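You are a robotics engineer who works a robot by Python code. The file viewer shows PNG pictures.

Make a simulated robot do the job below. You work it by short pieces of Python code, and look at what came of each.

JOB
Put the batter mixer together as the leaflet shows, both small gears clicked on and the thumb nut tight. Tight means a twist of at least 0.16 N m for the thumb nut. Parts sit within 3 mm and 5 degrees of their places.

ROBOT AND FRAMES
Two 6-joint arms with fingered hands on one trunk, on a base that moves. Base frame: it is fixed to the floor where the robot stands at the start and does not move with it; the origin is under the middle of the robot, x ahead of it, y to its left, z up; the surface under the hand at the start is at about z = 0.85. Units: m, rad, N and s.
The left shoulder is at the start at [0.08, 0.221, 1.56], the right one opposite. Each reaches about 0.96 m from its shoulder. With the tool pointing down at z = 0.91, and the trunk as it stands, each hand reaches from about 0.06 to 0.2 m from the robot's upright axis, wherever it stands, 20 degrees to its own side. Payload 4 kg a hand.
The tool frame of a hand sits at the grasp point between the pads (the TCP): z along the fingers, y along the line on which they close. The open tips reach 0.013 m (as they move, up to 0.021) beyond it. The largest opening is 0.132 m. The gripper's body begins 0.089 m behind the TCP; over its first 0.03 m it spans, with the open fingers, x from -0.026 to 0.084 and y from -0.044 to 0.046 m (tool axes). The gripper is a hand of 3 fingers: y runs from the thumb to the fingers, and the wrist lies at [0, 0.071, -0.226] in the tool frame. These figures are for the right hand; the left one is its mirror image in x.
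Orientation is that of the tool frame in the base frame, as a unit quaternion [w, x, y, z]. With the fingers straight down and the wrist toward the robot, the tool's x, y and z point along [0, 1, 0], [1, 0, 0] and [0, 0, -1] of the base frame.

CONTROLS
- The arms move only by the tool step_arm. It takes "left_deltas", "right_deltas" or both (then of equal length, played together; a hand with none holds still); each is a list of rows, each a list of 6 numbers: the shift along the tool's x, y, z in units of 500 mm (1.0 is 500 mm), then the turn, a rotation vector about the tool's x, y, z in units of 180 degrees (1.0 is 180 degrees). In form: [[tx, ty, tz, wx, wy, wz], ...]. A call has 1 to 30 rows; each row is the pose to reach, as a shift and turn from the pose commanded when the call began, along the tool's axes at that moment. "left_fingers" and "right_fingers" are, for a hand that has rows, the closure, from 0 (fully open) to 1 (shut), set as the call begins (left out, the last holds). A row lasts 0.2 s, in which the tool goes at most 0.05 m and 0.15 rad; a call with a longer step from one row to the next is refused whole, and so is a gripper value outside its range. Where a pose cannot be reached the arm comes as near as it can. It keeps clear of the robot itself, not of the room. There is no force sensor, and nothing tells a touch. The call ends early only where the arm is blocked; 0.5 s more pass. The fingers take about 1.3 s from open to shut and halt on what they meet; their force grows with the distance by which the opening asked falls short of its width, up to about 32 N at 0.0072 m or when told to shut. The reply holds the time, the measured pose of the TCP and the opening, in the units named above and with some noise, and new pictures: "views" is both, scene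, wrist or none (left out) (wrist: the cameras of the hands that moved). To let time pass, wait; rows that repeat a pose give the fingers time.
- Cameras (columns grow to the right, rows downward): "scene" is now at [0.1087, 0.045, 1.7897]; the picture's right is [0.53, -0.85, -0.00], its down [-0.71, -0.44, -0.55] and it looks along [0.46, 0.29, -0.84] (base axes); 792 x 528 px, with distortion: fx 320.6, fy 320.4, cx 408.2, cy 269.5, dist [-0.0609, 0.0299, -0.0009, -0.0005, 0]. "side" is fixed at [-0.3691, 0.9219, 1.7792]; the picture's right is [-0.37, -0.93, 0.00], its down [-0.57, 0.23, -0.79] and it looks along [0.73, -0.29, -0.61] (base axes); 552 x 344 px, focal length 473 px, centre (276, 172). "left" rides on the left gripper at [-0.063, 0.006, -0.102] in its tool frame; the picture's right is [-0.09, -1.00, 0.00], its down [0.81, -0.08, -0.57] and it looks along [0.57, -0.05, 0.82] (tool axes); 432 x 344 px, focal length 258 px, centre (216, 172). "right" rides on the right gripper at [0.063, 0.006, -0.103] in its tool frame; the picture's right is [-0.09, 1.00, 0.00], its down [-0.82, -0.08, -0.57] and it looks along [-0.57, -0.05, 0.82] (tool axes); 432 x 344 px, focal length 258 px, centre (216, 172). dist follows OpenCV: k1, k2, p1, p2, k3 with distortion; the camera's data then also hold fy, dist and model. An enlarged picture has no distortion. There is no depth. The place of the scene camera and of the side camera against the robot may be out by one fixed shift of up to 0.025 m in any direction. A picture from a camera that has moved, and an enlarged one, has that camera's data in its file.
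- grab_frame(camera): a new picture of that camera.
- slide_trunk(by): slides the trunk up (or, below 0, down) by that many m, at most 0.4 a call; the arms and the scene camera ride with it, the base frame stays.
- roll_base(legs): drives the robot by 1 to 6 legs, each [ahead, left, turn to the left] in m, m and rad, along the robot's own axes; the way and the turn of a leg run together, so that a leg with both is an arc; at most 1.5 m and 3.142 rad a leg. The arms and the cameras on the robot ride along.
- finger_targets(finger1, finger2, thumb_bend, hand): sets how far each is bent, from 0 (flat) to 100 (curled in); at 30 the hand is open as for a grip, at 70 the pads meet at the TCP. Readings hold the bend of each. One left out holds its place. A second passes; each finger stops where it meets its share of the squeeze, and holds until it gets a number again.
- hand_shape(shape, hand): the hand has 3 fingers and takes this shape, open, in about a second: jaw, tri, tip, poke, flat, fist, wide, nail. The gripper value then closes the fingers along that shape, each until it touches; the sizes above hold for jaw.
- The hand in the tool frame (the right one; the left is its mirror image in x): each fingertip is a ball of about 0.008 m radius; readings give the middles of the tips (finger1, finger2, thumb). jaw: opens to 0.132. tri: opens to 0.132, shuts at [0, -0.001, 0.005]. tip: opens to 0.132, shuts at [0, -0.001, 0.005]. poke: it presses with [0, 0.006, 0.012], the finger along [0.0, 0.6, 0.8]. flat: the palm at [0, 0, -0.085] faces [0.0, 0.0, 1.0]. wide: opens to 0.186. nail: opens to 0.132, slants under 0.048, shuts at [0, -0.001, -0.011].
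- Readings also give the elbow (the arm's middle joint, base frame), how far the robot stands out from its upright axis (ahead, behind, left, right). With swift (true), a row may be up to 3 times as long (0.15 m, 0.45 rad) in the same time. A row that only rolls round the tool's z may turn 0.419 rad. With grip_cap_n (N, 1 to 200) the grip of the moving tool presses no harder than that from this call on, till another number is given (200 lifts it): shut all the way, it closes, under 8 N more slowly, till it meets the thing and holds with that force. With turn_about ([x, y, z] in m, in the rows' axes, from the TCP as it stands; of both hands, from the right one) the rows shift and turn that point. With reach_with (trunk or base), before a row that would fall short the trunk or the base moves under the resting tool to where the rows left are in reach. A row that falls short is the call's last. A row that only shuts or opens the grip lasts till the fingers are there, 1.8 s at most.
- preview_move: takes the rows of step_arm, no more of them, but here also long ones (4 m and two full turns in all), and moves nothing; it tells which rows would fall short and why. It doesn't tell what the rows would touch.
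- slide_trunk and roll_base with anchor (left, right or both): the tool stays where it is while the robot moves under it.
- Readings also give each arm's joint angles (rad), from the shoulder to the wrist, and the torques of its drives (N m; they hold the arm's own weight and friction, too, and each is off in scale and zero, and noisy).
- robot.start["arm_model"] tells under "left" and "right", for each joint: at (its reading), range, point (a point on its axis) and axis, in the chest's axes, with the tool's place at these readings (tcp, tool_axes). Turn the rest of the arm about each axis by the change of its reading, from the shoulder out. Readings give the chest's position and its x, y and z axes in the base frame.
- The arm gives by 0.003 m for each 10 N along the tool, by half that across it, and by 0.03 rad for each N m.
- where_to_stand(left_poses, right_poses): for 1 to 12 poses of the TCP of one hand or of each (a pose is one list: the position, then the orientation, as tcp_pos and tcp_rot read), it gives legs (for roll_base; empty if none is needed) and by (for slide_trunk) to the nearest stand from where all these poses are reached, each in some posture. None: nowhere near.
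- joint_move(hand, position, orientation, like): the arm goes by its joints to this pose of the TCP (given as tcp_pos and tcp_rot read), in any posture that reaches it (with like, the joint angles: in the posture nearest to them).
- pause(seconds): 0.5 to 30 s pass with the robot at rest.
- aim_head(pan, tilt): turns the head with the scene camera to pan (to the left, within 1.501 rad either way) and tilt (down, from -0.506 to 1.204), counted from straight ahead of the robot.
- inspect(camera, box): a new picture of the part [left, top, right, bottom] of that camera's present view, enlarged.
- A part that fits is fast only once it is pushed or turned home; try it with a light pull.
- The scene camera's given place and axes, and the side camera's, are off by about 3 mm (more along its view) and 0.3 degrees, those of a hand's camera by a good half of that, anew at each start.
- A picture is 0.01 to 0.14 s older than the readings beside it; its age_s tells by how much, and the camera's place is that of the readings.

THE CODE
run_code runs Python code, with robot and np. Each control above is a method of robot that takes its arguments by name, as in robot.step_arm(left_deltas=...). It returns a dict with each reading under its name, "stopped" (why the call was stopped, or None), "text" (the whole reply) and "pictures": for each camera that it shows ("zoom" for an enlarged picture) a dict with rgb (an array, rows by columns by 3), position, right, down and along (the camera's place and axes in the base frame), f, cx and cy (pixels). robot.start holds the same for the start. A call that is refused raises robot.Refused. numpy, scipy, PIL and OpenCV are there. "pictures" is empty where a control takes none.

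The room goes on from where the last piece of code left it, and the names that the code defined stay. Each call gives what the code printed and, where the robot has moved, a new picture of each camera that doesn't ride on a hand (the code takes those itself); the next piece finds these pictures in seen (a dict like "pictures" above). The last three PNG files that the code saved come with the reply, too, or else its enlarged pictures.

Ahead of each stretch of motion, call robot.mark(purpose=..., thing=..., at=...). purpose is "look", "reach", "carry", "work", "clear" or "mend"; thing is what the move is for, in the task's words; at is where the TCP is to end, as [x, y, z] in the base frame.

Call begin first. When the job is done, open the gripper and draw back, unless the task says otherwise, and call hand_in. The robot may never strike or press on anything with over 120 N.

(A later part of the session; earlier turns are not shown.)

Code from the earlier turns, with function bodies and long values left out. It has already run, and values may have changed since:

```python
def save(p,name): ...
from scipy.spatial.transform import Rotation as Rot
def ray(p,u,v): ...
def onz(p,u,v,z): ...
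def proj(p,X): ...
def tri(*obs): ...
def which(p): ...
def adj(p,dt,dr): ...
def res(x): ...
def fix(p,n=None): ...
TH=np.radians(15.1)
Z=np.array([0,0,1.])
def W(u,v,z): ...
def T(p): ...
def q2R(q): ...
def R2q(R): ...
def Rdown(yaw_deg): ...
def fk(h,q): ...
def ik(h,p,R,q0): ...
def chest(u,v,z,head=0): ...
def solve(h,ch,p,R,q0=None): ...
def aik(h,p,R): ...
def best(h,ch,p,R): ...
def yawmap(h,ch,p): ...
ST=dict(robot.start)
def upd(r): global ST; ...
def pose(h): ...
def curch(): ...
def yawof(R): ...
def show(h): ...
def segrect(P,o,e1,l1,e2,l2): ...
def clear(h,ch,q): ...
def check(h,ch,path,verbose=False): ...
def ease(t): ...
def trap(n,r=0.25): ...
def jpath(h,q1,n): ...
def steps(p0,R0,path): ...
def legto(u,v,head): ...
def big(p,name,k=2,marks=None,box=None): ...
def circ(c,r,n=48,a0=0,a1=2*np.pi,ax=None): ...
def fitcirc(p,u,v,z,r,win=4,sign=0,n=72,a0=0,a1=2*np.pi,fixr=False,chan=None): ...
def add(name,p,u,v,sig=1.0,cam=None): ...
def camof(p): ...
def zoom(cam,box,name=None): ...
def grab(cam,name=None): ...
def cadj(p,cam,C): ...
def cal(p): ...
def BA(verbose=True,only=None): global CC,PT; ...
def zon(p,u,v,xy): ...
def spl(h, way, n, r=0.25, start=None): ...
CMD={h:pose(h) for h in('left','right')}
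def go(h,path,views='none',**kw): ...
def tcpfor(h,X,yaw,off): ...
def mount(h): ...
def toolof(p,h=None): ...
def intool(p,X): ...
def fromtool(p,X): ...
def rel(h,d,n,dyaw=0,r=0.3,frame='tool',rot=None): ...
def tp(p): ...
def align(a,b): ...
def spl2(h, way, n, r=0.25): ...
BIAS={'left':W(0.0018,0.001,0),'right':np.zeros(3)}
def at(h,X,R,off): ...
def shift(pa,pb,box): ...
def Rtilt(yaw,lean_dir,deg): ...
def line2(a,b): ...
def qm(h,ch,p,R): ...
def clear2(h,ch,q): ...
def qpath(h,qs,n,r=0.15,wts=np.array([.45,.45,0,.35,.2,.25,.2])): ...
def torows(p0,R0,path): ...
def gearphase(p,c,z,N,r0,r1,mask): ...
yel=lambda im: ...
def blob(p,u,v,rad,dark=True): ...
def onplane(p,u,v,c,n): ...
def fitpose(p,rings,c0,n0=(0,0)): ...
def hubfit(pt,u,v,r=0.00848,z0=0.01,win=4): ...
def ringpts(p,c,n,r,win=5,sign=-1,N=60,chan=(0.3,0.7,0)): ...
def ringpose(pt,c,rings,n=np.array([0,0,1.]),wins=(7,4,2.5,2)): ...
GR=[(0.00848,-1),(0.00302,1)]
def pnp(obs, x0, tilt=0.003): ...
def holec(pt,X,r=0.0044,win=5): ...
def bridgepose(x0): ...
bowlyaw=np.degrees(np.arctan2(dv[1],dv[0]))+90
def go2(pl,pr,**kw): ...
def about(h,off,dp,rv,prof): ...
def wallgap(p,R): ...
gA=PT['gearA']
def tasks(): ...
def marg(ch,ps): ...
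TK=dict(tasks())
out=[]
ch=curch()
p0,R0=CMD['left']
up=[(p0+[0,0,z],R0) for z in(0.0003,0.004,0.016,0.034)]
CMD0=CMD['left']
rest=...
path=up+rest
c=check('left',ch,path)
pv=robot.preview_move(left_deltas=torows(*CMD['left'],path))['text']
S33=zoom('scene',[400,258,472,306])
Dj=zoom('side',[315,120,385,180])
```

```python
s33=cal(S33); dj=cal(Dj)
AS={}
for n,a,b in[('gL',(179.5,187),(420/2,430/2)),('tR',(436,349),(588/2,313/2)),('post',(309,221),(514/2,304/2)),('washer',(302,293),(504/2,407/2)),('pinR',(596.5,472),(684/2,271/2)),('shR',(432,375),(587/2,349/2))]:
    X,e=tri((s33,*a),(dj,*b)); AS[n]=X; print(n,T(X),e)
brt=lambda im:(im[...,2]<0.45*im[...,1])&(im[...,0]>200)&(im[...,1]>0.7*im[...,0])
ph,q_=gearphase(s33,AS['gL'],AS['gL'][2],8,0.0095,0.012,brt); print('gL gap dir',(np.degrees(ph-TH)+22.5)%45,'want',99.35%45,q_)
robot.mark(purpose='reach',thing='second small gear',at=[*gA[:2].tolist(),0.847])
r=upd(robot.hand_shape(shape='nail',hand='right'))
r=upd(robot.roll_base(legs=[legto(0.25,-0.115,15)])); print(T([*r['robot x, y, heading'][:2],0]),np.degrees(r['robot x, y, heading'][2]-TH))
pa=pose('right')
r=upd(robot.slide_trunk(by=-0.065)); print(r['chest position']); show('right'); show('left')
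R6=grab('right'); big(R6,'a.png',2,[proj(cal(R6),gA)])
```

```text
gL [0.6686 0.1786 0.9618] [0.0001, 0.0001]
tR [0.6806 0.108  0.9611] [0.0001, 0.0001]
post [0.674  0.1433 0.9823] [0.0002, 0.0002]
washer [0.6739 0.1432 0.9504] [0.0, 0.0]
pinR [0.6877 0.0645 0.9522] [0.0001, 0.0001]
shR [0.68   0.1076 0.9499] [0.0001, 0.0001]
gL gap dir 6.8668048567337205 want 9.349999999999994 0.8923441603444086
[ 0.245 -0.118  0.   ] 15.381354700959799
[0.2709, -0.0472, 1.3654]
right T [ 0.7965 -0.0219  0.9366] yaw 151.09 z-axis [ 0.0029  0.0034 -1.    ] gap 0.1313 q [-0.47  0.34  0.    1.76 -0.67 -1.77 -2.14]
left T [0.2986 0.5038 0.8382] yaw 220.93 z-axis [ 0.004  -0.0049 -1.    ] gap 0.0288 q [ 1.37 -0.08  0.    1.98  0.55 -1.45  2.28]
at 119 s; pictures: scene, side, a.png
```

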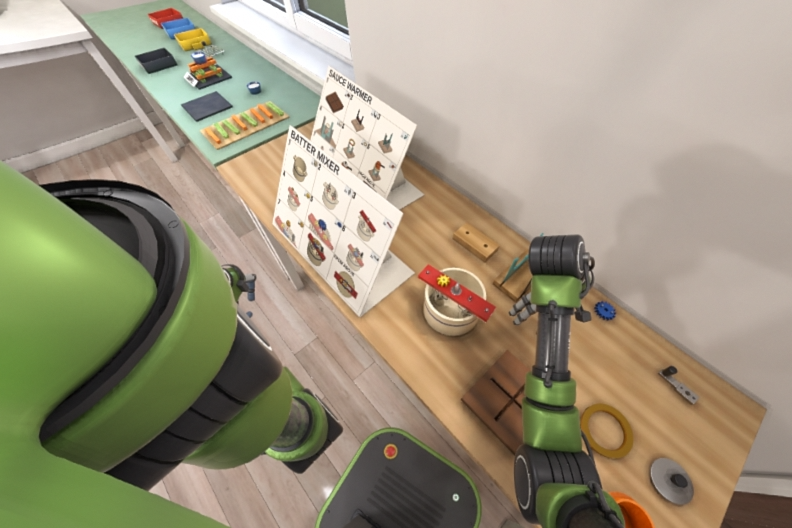

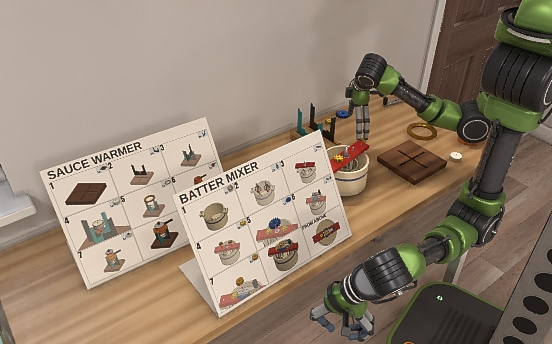

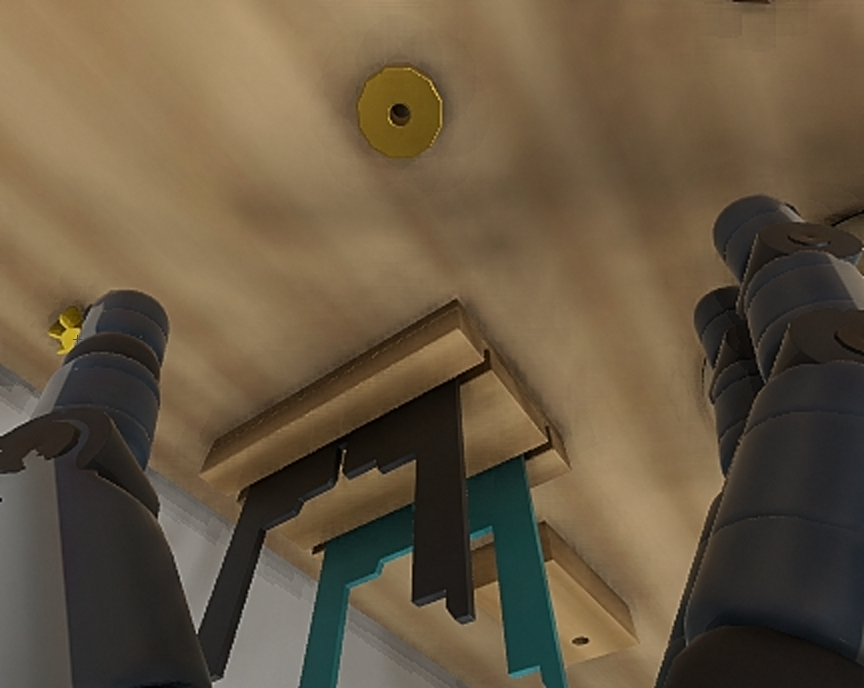

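```python
def setcmd(h,pics):
    ps=[pose(h)]+[toolof(p) for p in pics]
    CMD[h]=(np.mean([p for p,R in ps],0),Rot.from_matrix([R for p,R in ps]).mean().as_matrix()); BIAS[h]=np.zeros(3)
setcmd('right',[R6]); setcmd('left',[])
def handpts(wide):
    w=0.084 if wide else 0.0
    return np.array([[sx*0.012,-max(w,0.075),-0.05] for sx in(-1,1)]+[[sx*0.027,max(w,0.069),-0.045] for sx in(-1,1)]+[[sx*0.022,max(w,0.05),-0.01] for sx in(-1,1)]+[[0,-max(w,0.04),0]]
      +[[-0.044,y,z] for y in(-0.016,0.012) for z in(-0.1,-0.135)]+[[0.084,y,-0.1] for y in(-.015,.025)]+[[sx*0.028,0.046,-0.1] for sx in(-1,1)]+[[sx*0.035,0.075,-0.17] for sx in(-1,1)]+[[sx*0.05,0.071+sy*0.045,-0.226] for sx in(-1,1) for sy in(-1,1)])
def room(p,R,wide=False):
    P=np.array([T(p+R@x) for x in handpts(wide)])
    return round(float(1.012-P[:,0].max()),4),round(float(segrect(P,np.array([.82,.043,.85]),np.array([1.,0,0]),.14,Z,.12).min()),4)
ch=curch(); Rg=Rtilt(96.5,186.5,2.0); gT=np.array([0,0,-0.0125])
pre=at('right',gA+[0,0,0.027],Rg,gT)
path=spl2('right',[(W(.86,-.062,.93),Rdown(125)),(pre+W(-0.012,-0.003,0.02),Rg),(pre,Rg)],13,0.25)
print(steps(*CMD['right'],path),check('right',ch,path)[0],best('right',ch,at('right',gA,Rg,gT),Rg))
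for i,(p,R) in enumerate(path): print(T(p),round(yawof(R)),room(p,R,i<6))
print(robot.preview_move(right_deltas=torows(*CMD['right'],path+[(at('right',gA-[0,0,.003],Rg,gT),Rg)]))['text'])
```

```text
(np.float64(0.01947634913788984), 0.10205399197744781) 0.093 (np.float64(0.3112488491538272), array([-0.2605,  0.8853,  0.    ,  0.5419, -0.6466, -1.6959, -1.1367]))
[ 0.7996 -0.0243  0.9365] 150 (0.1339, 0.0712)
[ 0.8068 -0.0313  0.9363] 147 (0.1285, 0.0696)
[ 0.8185 -0.0411  0.9355] 142 (0.1202, 0.0528)
[ 0.8327 -0.0505  0.934 ] 136 (0.1108, 0.0339)
[ 0.8473 -0.0577  0.9319] 130 (0.1016, 0.0211)
[ 0.8624 -0.0626  0.9296] 124 (0.0926, 0.0214)
[ 0.8784 -0.0645  0.9262] 118 (0.0878, 0.0341)
[ 0.8949 -0.0637  0.921 ] 113 (0.0718, 0.0328)
[ 0.9118 -0.0612  0.9138] 107 (0.0557, 0.0305)
[ 0.9285 -0.058   0.9043] 101 (0.0401, 0.0282)
[ 0.9422 -0.0553  0.8942] 97 (0.0277, 0.0269)
[ 0.9507 -0.0533  0.8811] 96 (0.0193, 0.0262)
[ 0.9543 -0.0523  0.8741] 96 (0.0156, 0.0266)
every row is in reach
right fingertips at the last pose, as now bent (base frame): [[0.897, 0.262, 0.839], [0.919, 0.271, 0.84], [0.963, 0.128, 0.84]]
at 119 s; pictures: scene, side
```

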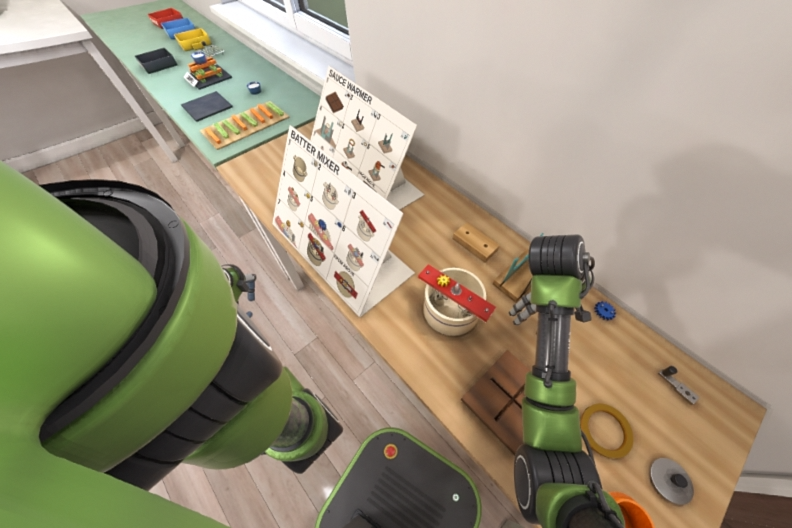

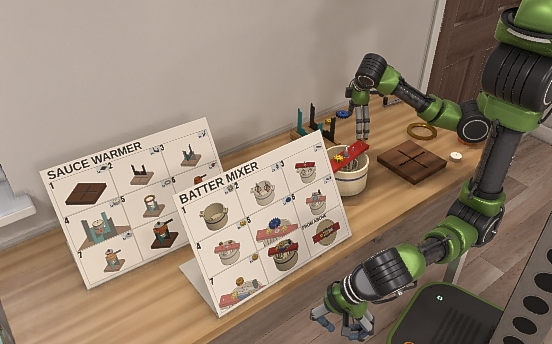

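```python
Rg=Rtilt(96.5,186.5,1.0); pre=at('right',gA+[0,0,0.024],Rg,gT)
path=spl2('right',[(W(.86,-.066,.93),Rdown(125)),(pre+W(-0.014,-0.004,0.02),Rg),(pre,Rg)],13,0.28)
r=go('right',path,fingers=0.76,grip_cap_n=5); print(r['right_fingertips'])
Rv=zoom('right',[130,90,302,227]); big(Rv,'a.png',2,[proj(cal(Rv),gA)])
S34=zoom('scene',[520,190,680,330]); big(S34,'b.png',1)
```

```text
right at [ 0.954  -0.053   0.8698] err mm [-0.1 -0.6 -1.3] rot err mrad [ 3.   2.9 -3. ] gap 0.0313 t 122.1
[[0.012, 0.0252, -0.0099], [-0.0127, 0.024, -0.0108], [-0.0005, -0.0238, -0.0115]]
at 122 s; pictures: scene, side, a.png, b.png
```

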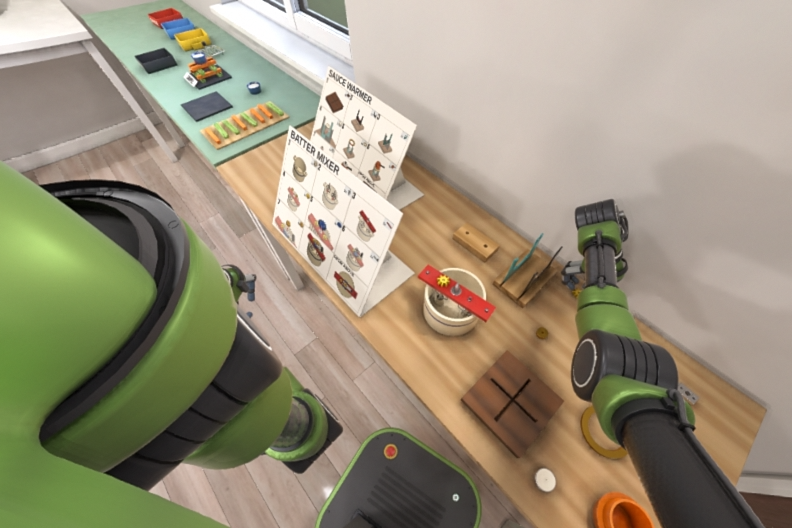

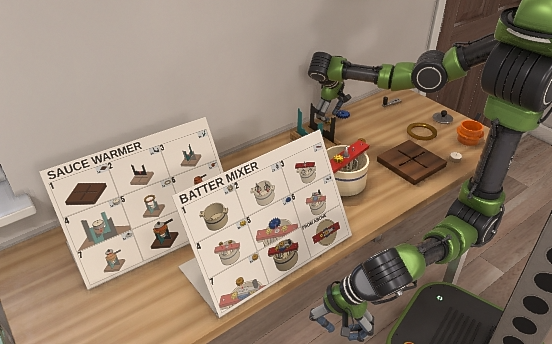

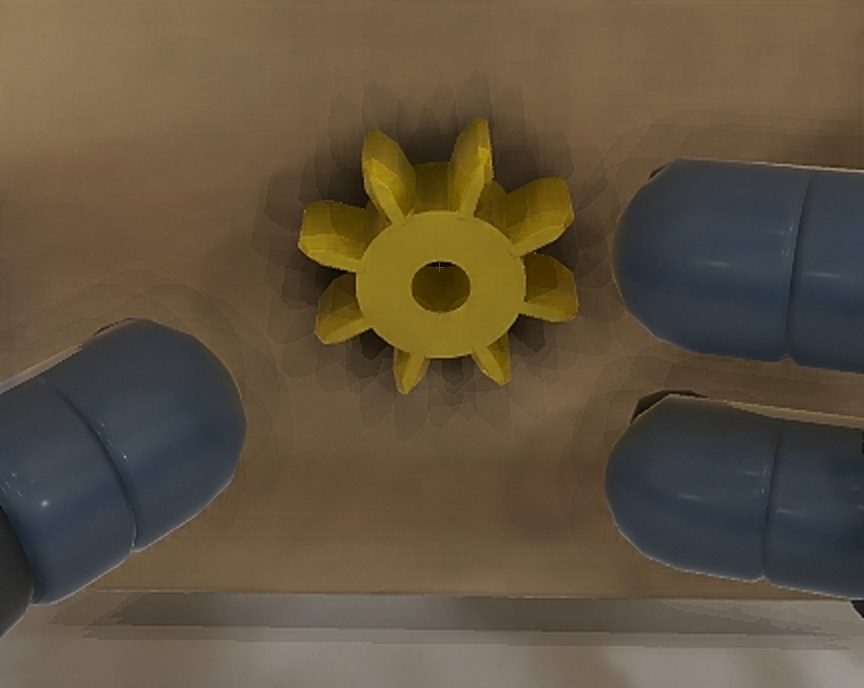

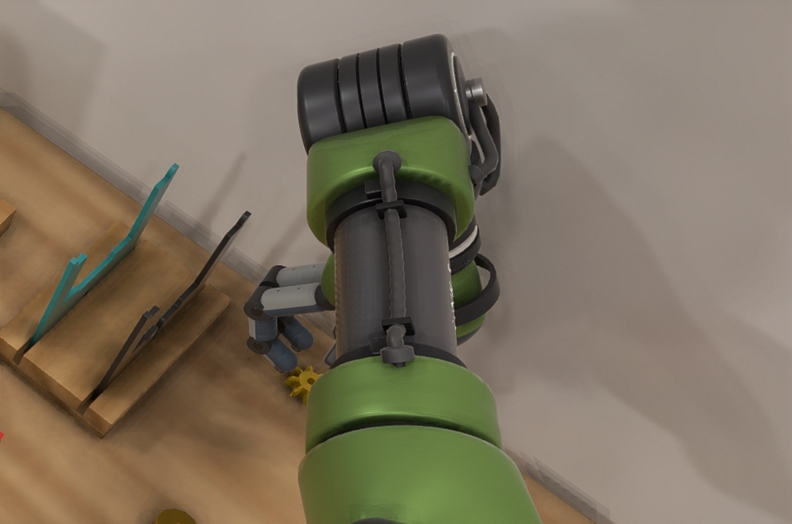

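```python
rv_=tp(Rv); c_=hubfit(rv_,220.5,142,z0=0.010); yel2=lambda im:(im[...,2]<0.35*im[...,1])&(im[...,1]>0.72*im[...,0])&(im[...,0]>95)
ph,q_=gearphase(rv_,c_,c_[2]+0.001,8,0.0105,0.0125,yel2); print(c_,np.degrees(ph)%45,q_, ringpose(rv_,c_,GR))
dy=22.5-np.degrees(ph)%45
p0,R0=CMD['right']; dz=c_[2]+0.0125+0.002
dxy=R0@np.array([c_[0],c_[1],0])+(R0[:,2]*[1,1,0])*(c_[2]+0.0125)
path=[(p0+dxy*min(1,2.2*s)+[0,0,-dz*s],Rot.from_euler('z',np.radians(dy)*min(1,2.2*s)).as_matrix()@R0) for s in trap(6,.35)]
r=go('right',path); print(r['right_fingertips'],r['right_joint torques'])
Rw=zoom('right',[130,100,302,237]); big(Rw,'a.png',2)
print(ringpose(tp(Rw),[0,0,-0.0125],GR,wins=(12,6,3,2)))
```

```text
[-0.0015  0.0017  0.011 ] 21.38258645320444 0.6884021219829027 (array([-0.0017,  0.0017,  0.0113]), array([0.0131, 0.0075, 0.9999]), np.float64(15.5))
right at [ 0.9557 -0.0504  0.8479] err mm [-0.2 -0.   2.3] rot err mrad [-3.5 -0.7 -4.1] gap 0.0315 t 123.8
[[0.0123, 0.0241, -0.0105], [-0.0127, 0.024, -0.0108], [-0.0001, -0.0239, -0.0129]] [0.76, 22.57, -1.62, 4.74, -0.19, 0.09, -0.04]
(array([ 0.0008, -0.0006, -0.0116]), array([0.0195, 0.0004, 0.9998]), np.float64(10.8))
at 124 s; pictures: scene, side, a.png
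```

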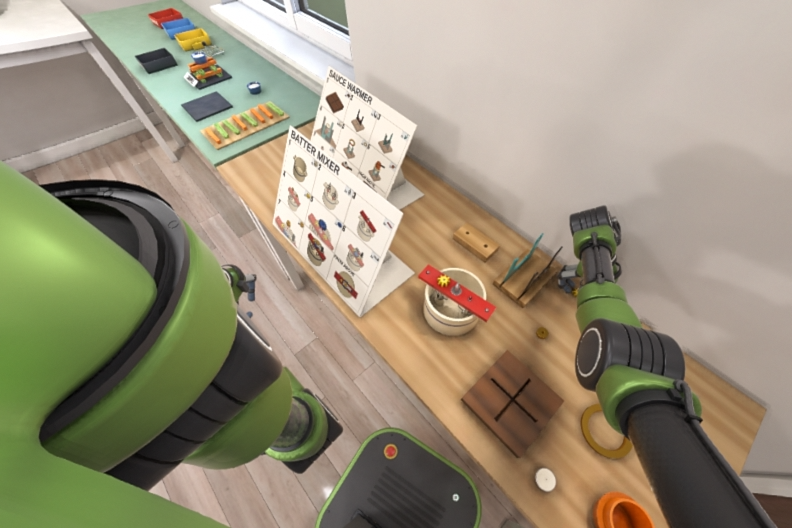

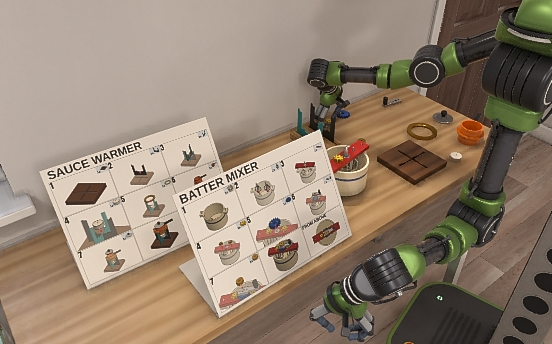

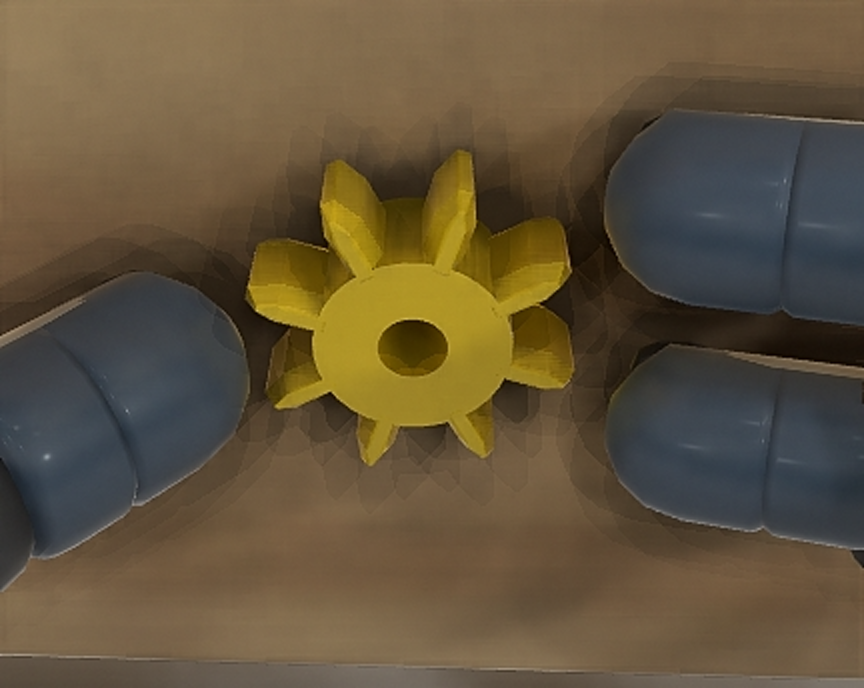

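```python
r=go('right',[CMD['right']]*3,fingers=1.0,grip_cap_n=5); print(r['right_fingertips'])
Rx=zoom('right',[130,100,302,237]); big(Rx,'b.png',2); a_=ringpose(tp(Rx),[0.0005,0,-0.012],GR,wins=(10,6,3,2)); print(a_)
gapy=(r['right_fingertips'][0][1]+r['right_fingertips'][1][1])/2-r['right_fingertips'][2][1]; print(gapy)
if 0.032<gapy<0.040:
    robot.mark(purpose='carry',thing='second small gear',at=[*AS['tR'][:2].tolist(),0.95])
    p0,R0=CMD['right']
    r=go('right',[(p0+W(-0.12*max(0,z-0.013),0,z),R0) for z in(0.005,0.013,0.021,0.029,0.035)]); print(r['right_fingertips'])
    Ry=zoom('right',[130,100,302,237]); big(Ry,'a.png',2); print(ringpose(tp(Ry),a_[0],GR))
```

```text
right at [ 0.9567 -0.0509  0.8477] err mm [ 0.8 -0.5  2.1] rot err mrad [-3.5 -0.7 -2.1] gap 0.0204 t 125.4
[[0.0119, 0.0174, -0.0104], [-0.012, 0.0131, -0.0105], [0.0, -0.0201, -0.0128]]
(array([ 0.0004, -0.0006, -0.0122]), array([0.012 , 0.0053, 0.9999]), np.float64(11.3))
0.03535
right at [ 0.9546 -0.05    0.8806] err mm [1.4 0.4 0. ] rot err mrad [-1.5 -0.8 -2.1] gap 0.0193 t 126.9
[[0.0119, 0.0174, -0.0104], [-0.012, 0.0131, -0.0105], [-0.0001, -0.0193, -0.0114]]
(array([ 0.0004, -0.0008, -0.0116]), array([-0.0023,  0.038 ,  0.9993]), np.float64(12.5))
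at 127 s; pictures: scene, side, b.png, a.png
```

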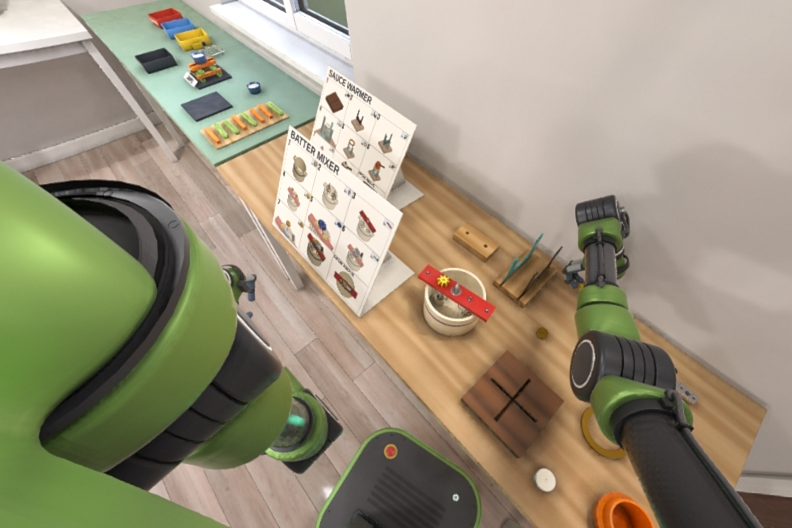

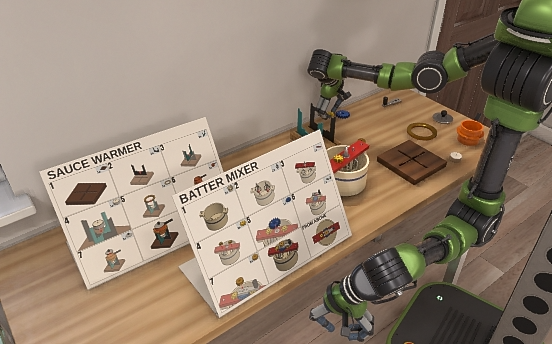

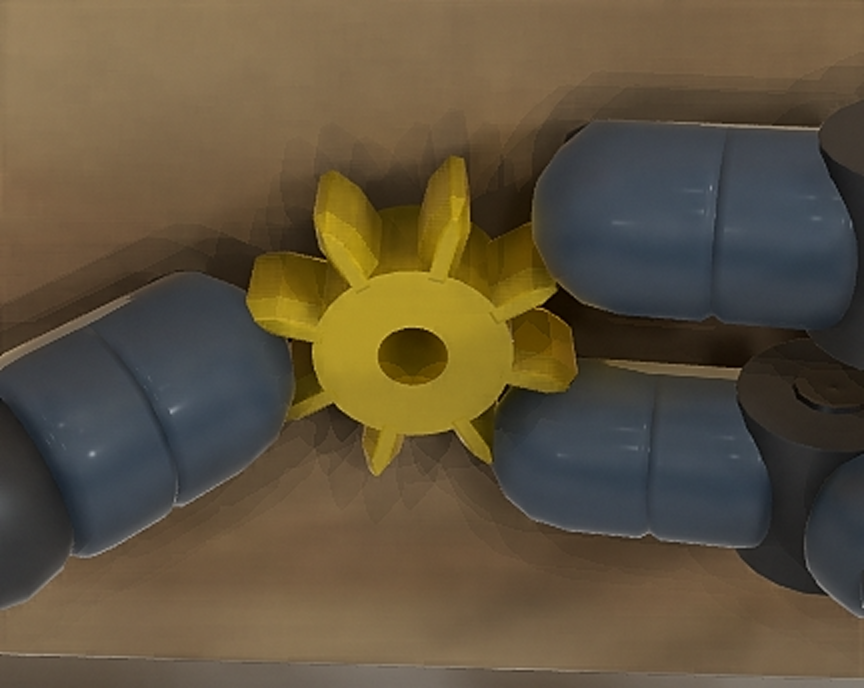

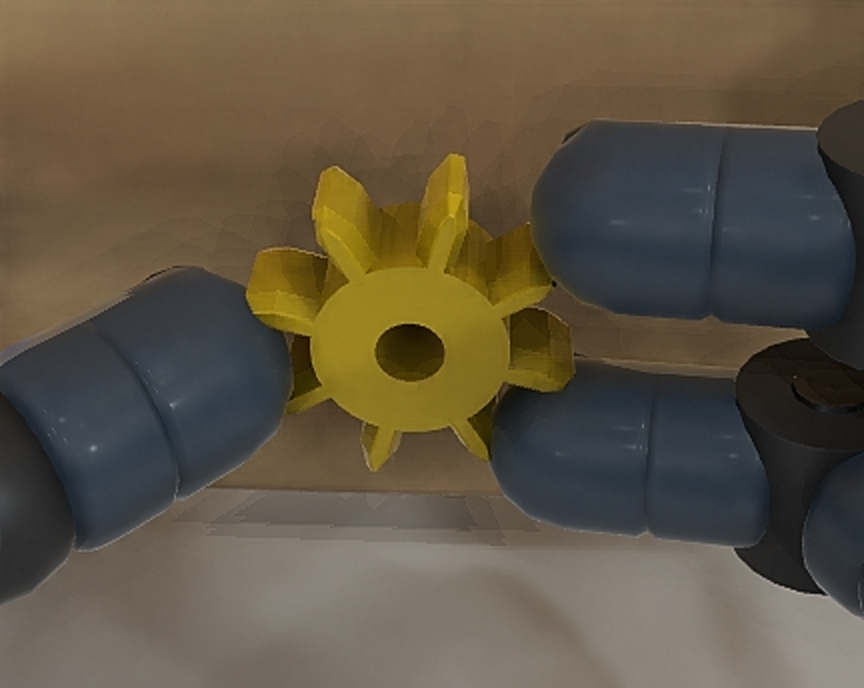

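```python
gc,gn,_=ringpose(tp(Ry),a_[0],GR); ph,q_=gearphase(tp(Ry),gc,gc[2]+0.001,8,0.0095,0.0115,yel2); tph=np.degrees(ph)%45; print(gc,gn,tph,q_)
yaw=bowlyaw+(tph-22.5); Rp=Rdown(yaw)@align(0.7*gn+[0,0,0.3],[0,0,1]); print(yaw)
BIAS['right']=W(0.001,0,0.001)
hov=at('right',AS['tR']+[0,0,0.010+0.009],Rp,gc)
path=spl2('right',[(W(.90,-.062,.93),Rdown(112)),(W(.78,-.02,.985),Rdown(155)),(hov+W(.012,-.02,.016),Rp),(hov,Rp)],19,0.22)
c=check('right',curch(),path); print(steps(*CMD['right'],path),c[0],[min(room(p,R)[k] for p,R in path) for k in(0,1)])
assert c[0]>0.05 and min(room(p,R)[1] for p,R in path)>0.015
r=go('right',path); print(r['right_fingertips'])
Rz=zoom('right',[150,95,282,200]); big(Rz,'a.png',2,[proj(cal(Rz),AS['shR'])])
Dk=zoom('side',[325,125,385,170]); big(Dk,'b.png',2)
S35=zoom('scene',[425,258,505,318]); big(S35,'c.png',1)
```

```text
[ 0.0004 -0.0008 -0.0116] [-0.0023  0.038   0.9993] 20.48461098067671 0.439154690295088
187.33325986061755
(np.float64(0.027890938465839375), 0.11593758344723822) 0.078 [0.0185, 0.0232]
right at [0.6771 0.1076 0.9681] err mm [-1.9 -0.7  0.7] rot err mrad [-2.1 -0.3 -7.3] gap 0.0193 t 131.2
[[0.0119, 0.0174, -0.0104], [-0.012, 0.0131, -0.0105], [-0.0007, -0.0199, -0.0135]]
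at 131 s; pictures: scene, side, a.png, b.png, c.png
```

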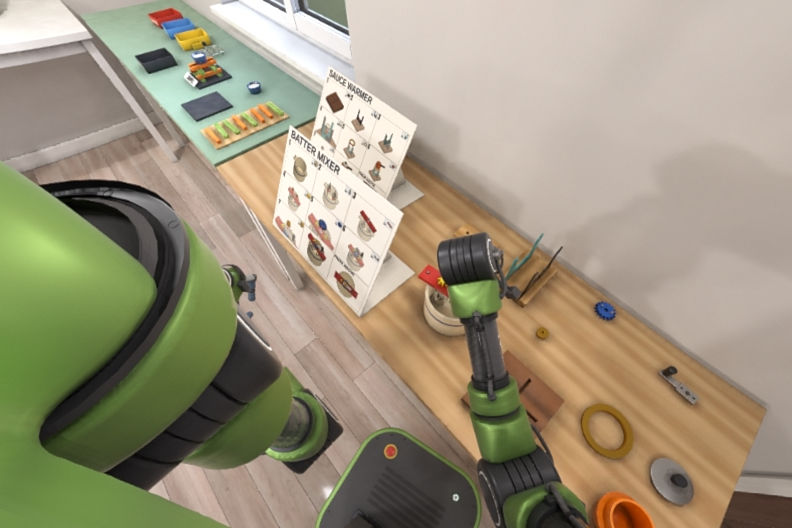

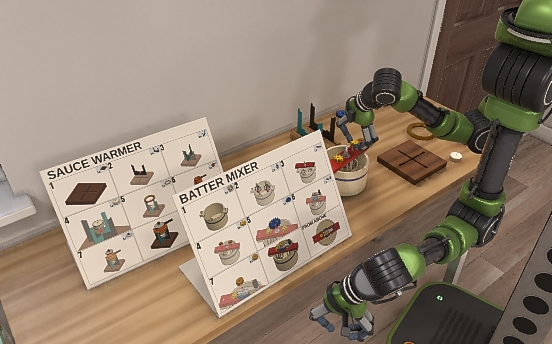

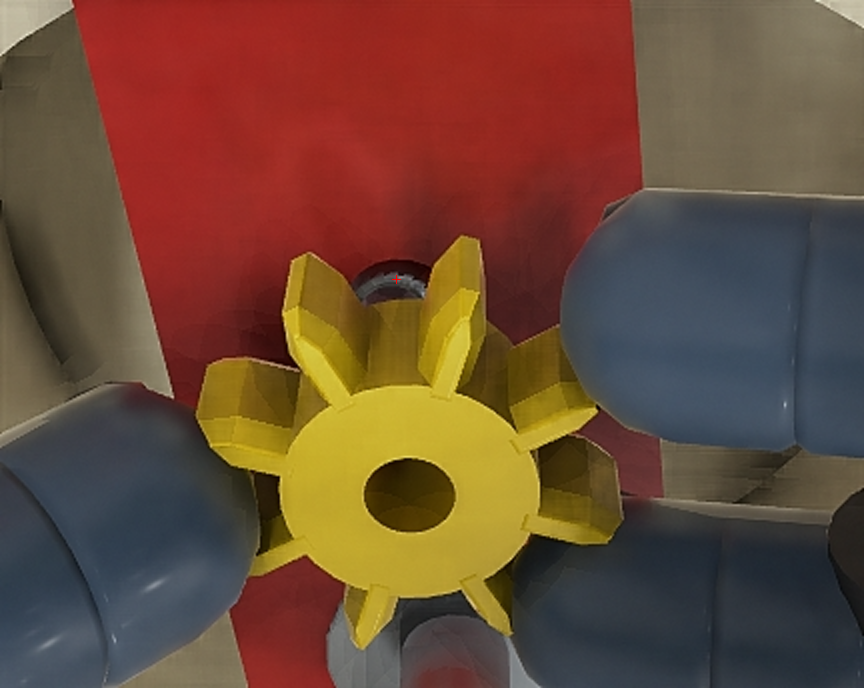

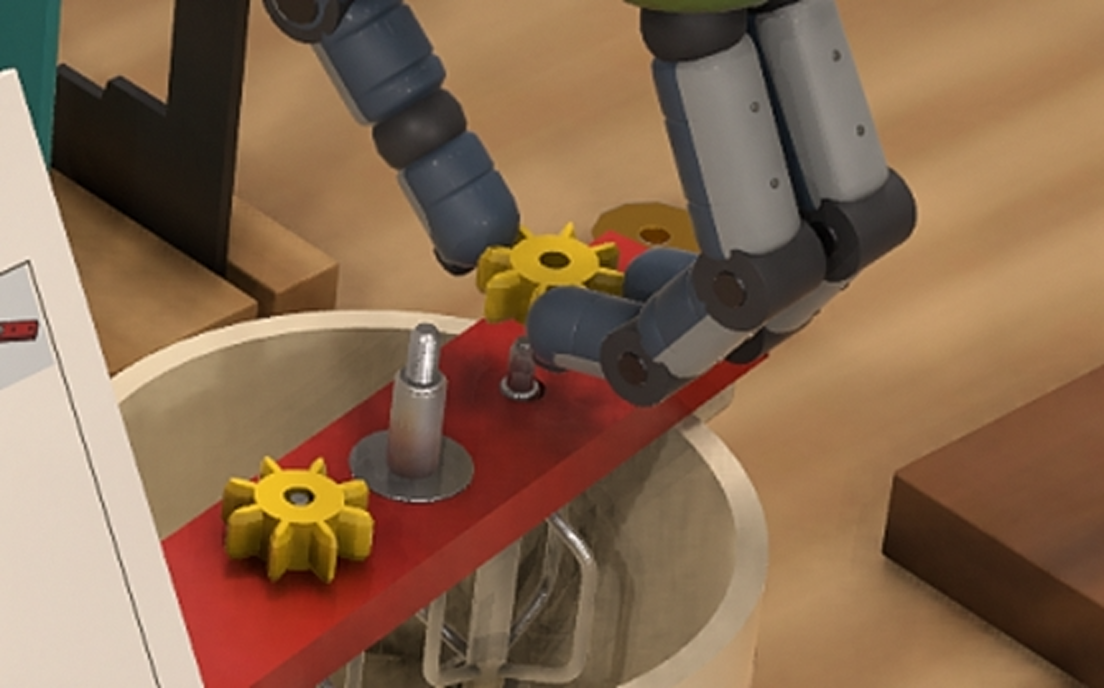

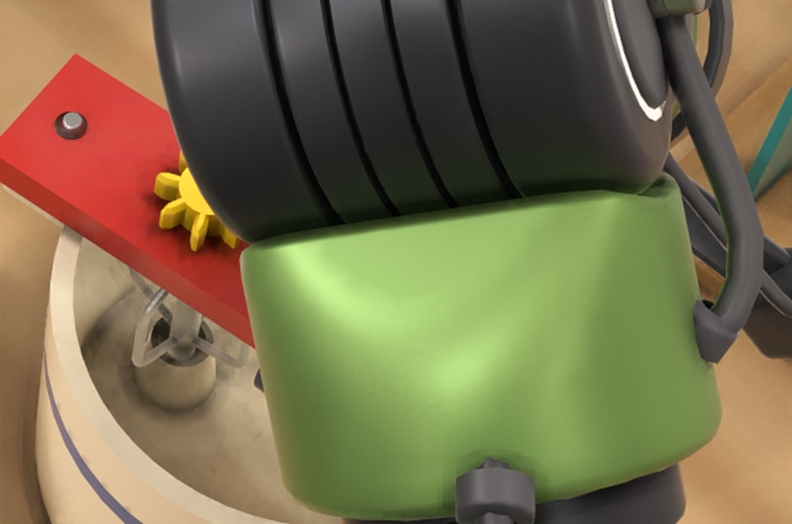

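```python
N1=zoom('right',[175,115,247,172]); big(N1,'a.png',2)
dk=cal(Dk); rz=cal(Rz)
gc,gn,_=ringpose(tp(Rz),gc,GR); ug=proj(tp(Rz),gc); print(gc,gn,ug*2,T(toolof(Rz)[1]@gn))
G,e=tri((rz,*ug),(dk,554/2,260/2)); Hh,e2=tri((rz,395/2,317/2),(dk,520.5/2,387/2)); print(T(G),e,T(Hh),e2,'diff',T(Hh-G))
print('tip',T(onz(dk,523/2,344/2,Hh[2]+0.0108)))
big(N1,'a.png',2,[proj(cal(N1),circ(Hh,0.004,60))]); big(Dk,'b.png',6,[proj(dk,circ(Hh,0.004,24)),proj(dk,circ(G,0.00848,36))],box=[200,100,340,215])
```

```text
[ 0.0002 -0.0004 -0.0117] [0.0115 0.0164 0.9998] [409.6553 496.2037] [ 0.0127 -0.0131 -0.9998]
[0.6774 0.1064 0.9815] [0.0004, 0.0004] [0.6795 0.1096 0.9518] [0.0006, 0.0006] diff [ 0.0021  0.0031 -0.0297]
tip [0.6785 0.1105 0.9626]
at 131 s; pictures: a.png, b.png
```

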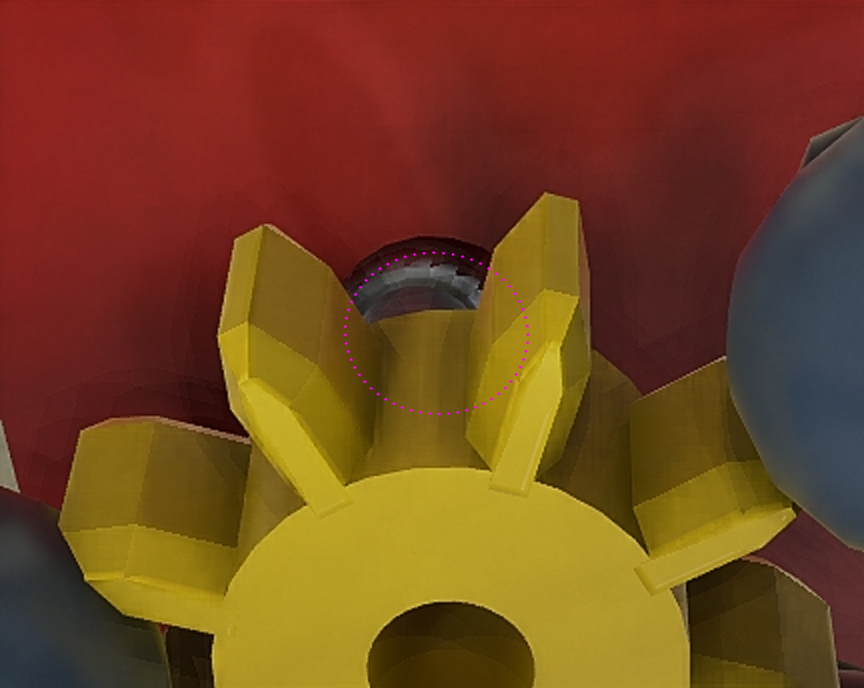

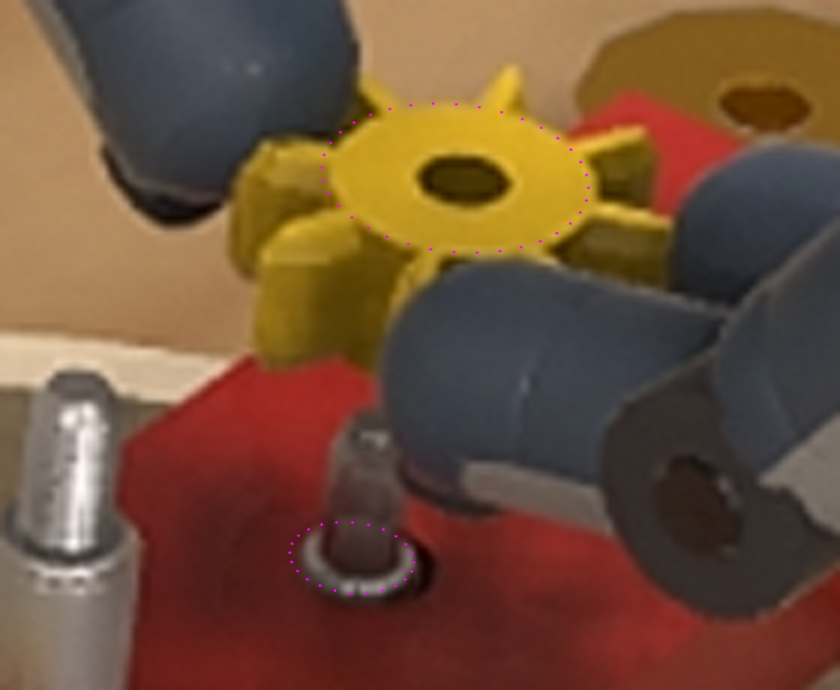

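```python
nw=toolof(Rz)[1]@gn; rv=Rot.from_matrix(align(nw,[0,0,-1])).as_rotvec()*0.6
r=go('right',about('right',gc,W(0.0021,0.0035,0),rv,[(0.5,0.0015),(0.9,0.004),(1,0.006)]))
N2=zoom('right',[170,120,260,192]); big(N2,'a.png',2)
Dl=zoom('side',[325,125,385,170]); big(Dl,'b.png',6,box=[200,100,340,215])
```

```text
right at [0.6799 0.1106 0.9619] err mm [-1.1 -1.3  0.5] rot err mrad [-3.9  0.1  2.8] gap 0.0193 t 132.3
at 132 s; pictures: scene, side, a.png, b.png
```

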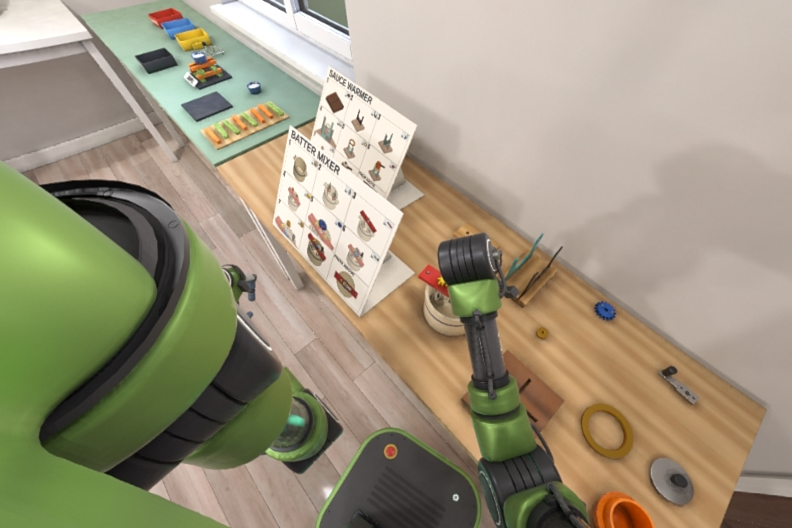

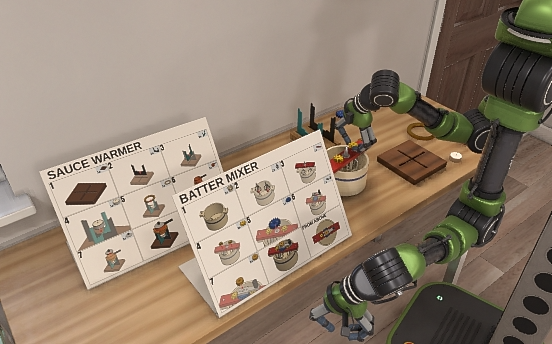

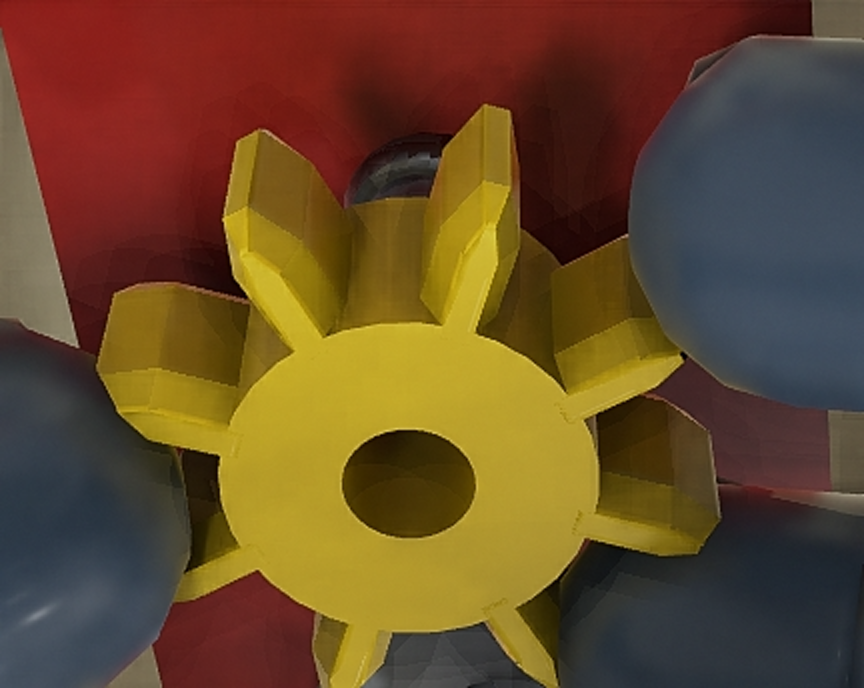

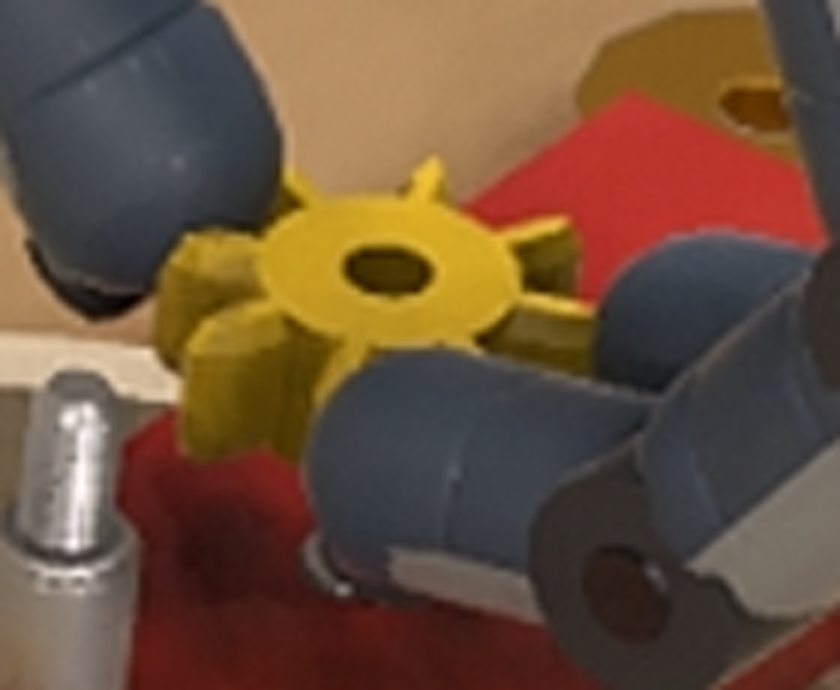

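```python
n2=cal(N2); dl=cal(Dl)
G,e=tri((n2,409/2,483.5/2),(dl,264.67,145)); Hh,e2=tri((n2,423/2,221/2),(dl,260.0,193.0)); print(T(G),e,T(Hh),e2,'diff',T(Hh-G))
c=(Hh-G)*[1,1,0]; dz=G[2]-Hh[2]-0.0105
assert np.linalg.norm(c)<0.0016
robot.mark(purpose='work',thing='second small gear',at=(CMD['right'][0]+[0,0,-dz]).tolist())
r=go('right',about('right',gc,c*0.8,[0,0,0],[(0.8,0.001),(1,0.003),(1,0.0055),(1,0.0085),(1,0.0115),(1,dz+0.001),(1,dz+0.002)])); print(r['right_fingertips'],r['right_joint torques'])
N3=zoom('right',[160,115,280,211]); big(N3,'a.png',2)
Dm=zoom('side',[325,125,385,170]); big(Dm,'b.png',2)
```

```text
[0.6802 0.109  0.9739] [0.0002, 0.0002] [0.6801 0.1085 0.951 ] [0.0002, 0.0002] diff [-0.     -0.0005 -0.0229]
right at [0.6812 0.11   0.9481] err mm [ 0.2 -1.4  1.1] rot err mrad [-2.6 -1.4  0. ] gap 0.0198 t 134.0
[[0.0119, 0.0174, -0.0104], [-0.012, 0.0131, -0.0105], [-0.0007, -0.0184, -0.013]] [0.56, 12.82, -1.39, 4.59, -0.1, 0.05, -0.21]
at 134 s; pictures: scene, side, a.png, b.png
```

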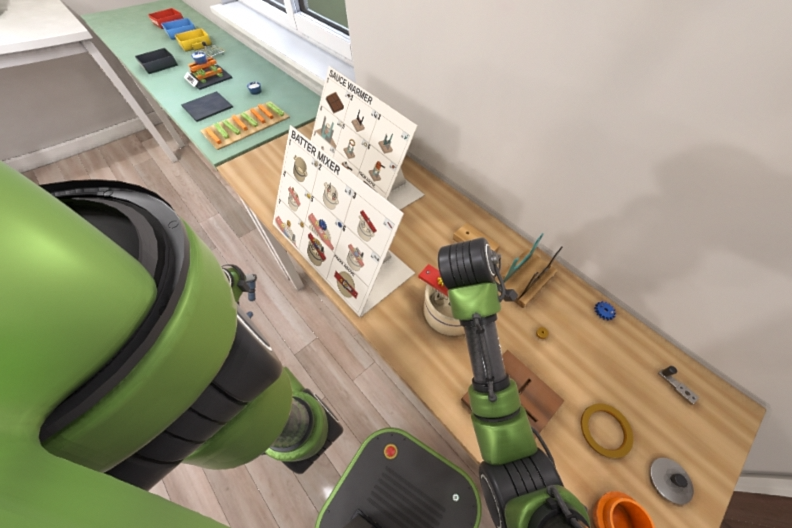

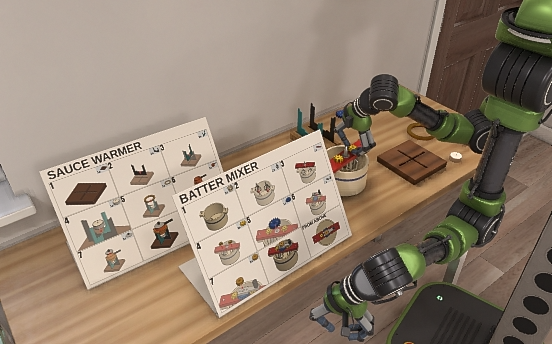

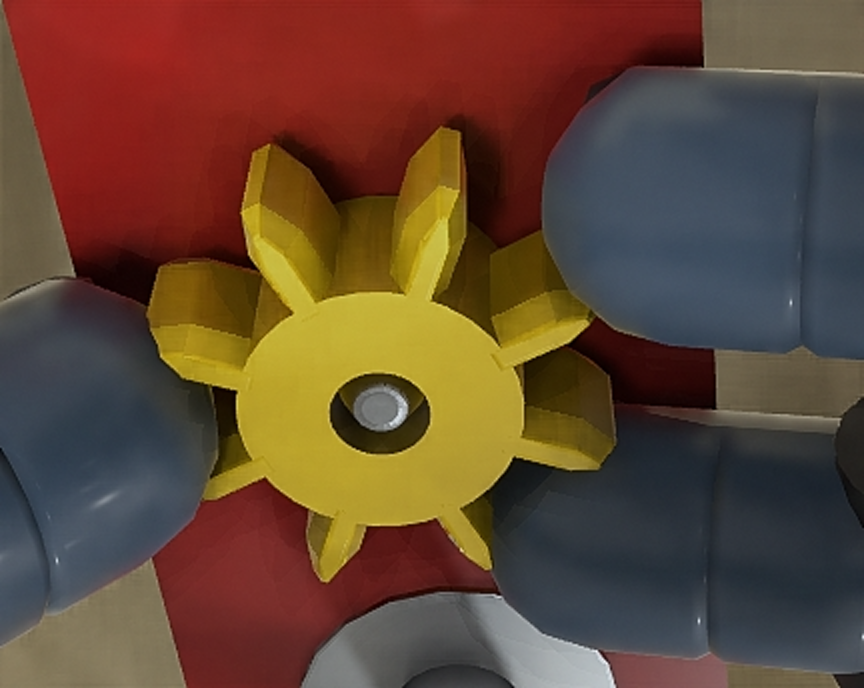

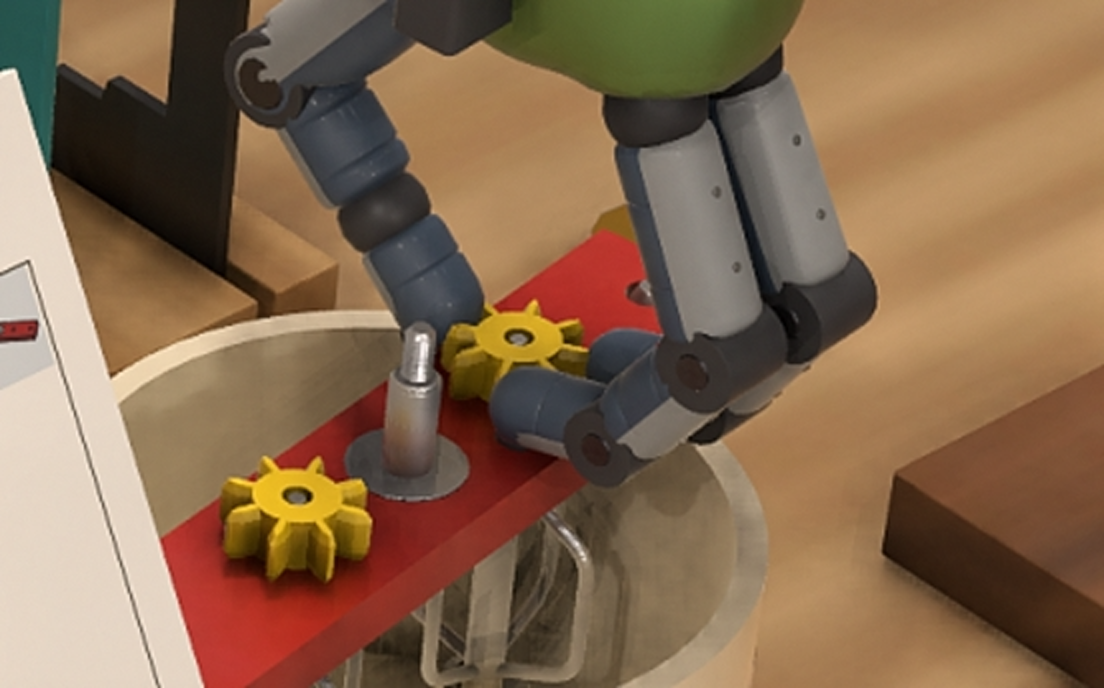

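```python
show('right')
P0s=zoom('side',[325,125,385,170]); P0h=grab('right')
big(P0s,'a.png',1); big(P0h,'b.png',2)
print({k:ST[k] for k in ST if 'right' in k})
```

```text
right T [0.6812 0.11   0.9481] yaw 187.33 z-axis [ 0.0203  0.0071 -0.9998] gap 0.0198 q [-0.8   0.32  0.    1.81 -0.56 -1.64 -2.38]
{'right_tcp_pos': [0.629, 0.2837, 0.9481], 'right_tcp_rot': [-0.01, 0.831, -0.556, 0.004], 'right_finger_gap': 0.0198, 'right_shape': 'nail', 'right_bend': [70.0, 72.0, 48.0], 'right_fingertips': [[0.0119, 0.0174, -0.0104], [-0.012, 0.0131, -0.0105], [-0.0007, -0.0184, -0.013]], 'right_joint angles': [-0.803, 0.325, 0.0, 1.808, -0.56, -1.639, -2.381], 'right_joint torques': [0.56, 12.82, -1.39, 4.59, -0.1, 0.05, -0.21], 'right_elbow': [0.4864, -0.0483, 1.0242], "right joints allow a turn about the tool's z of": [0.698, -0.698]}
at 134 s; pictures: a.png, b.png
```

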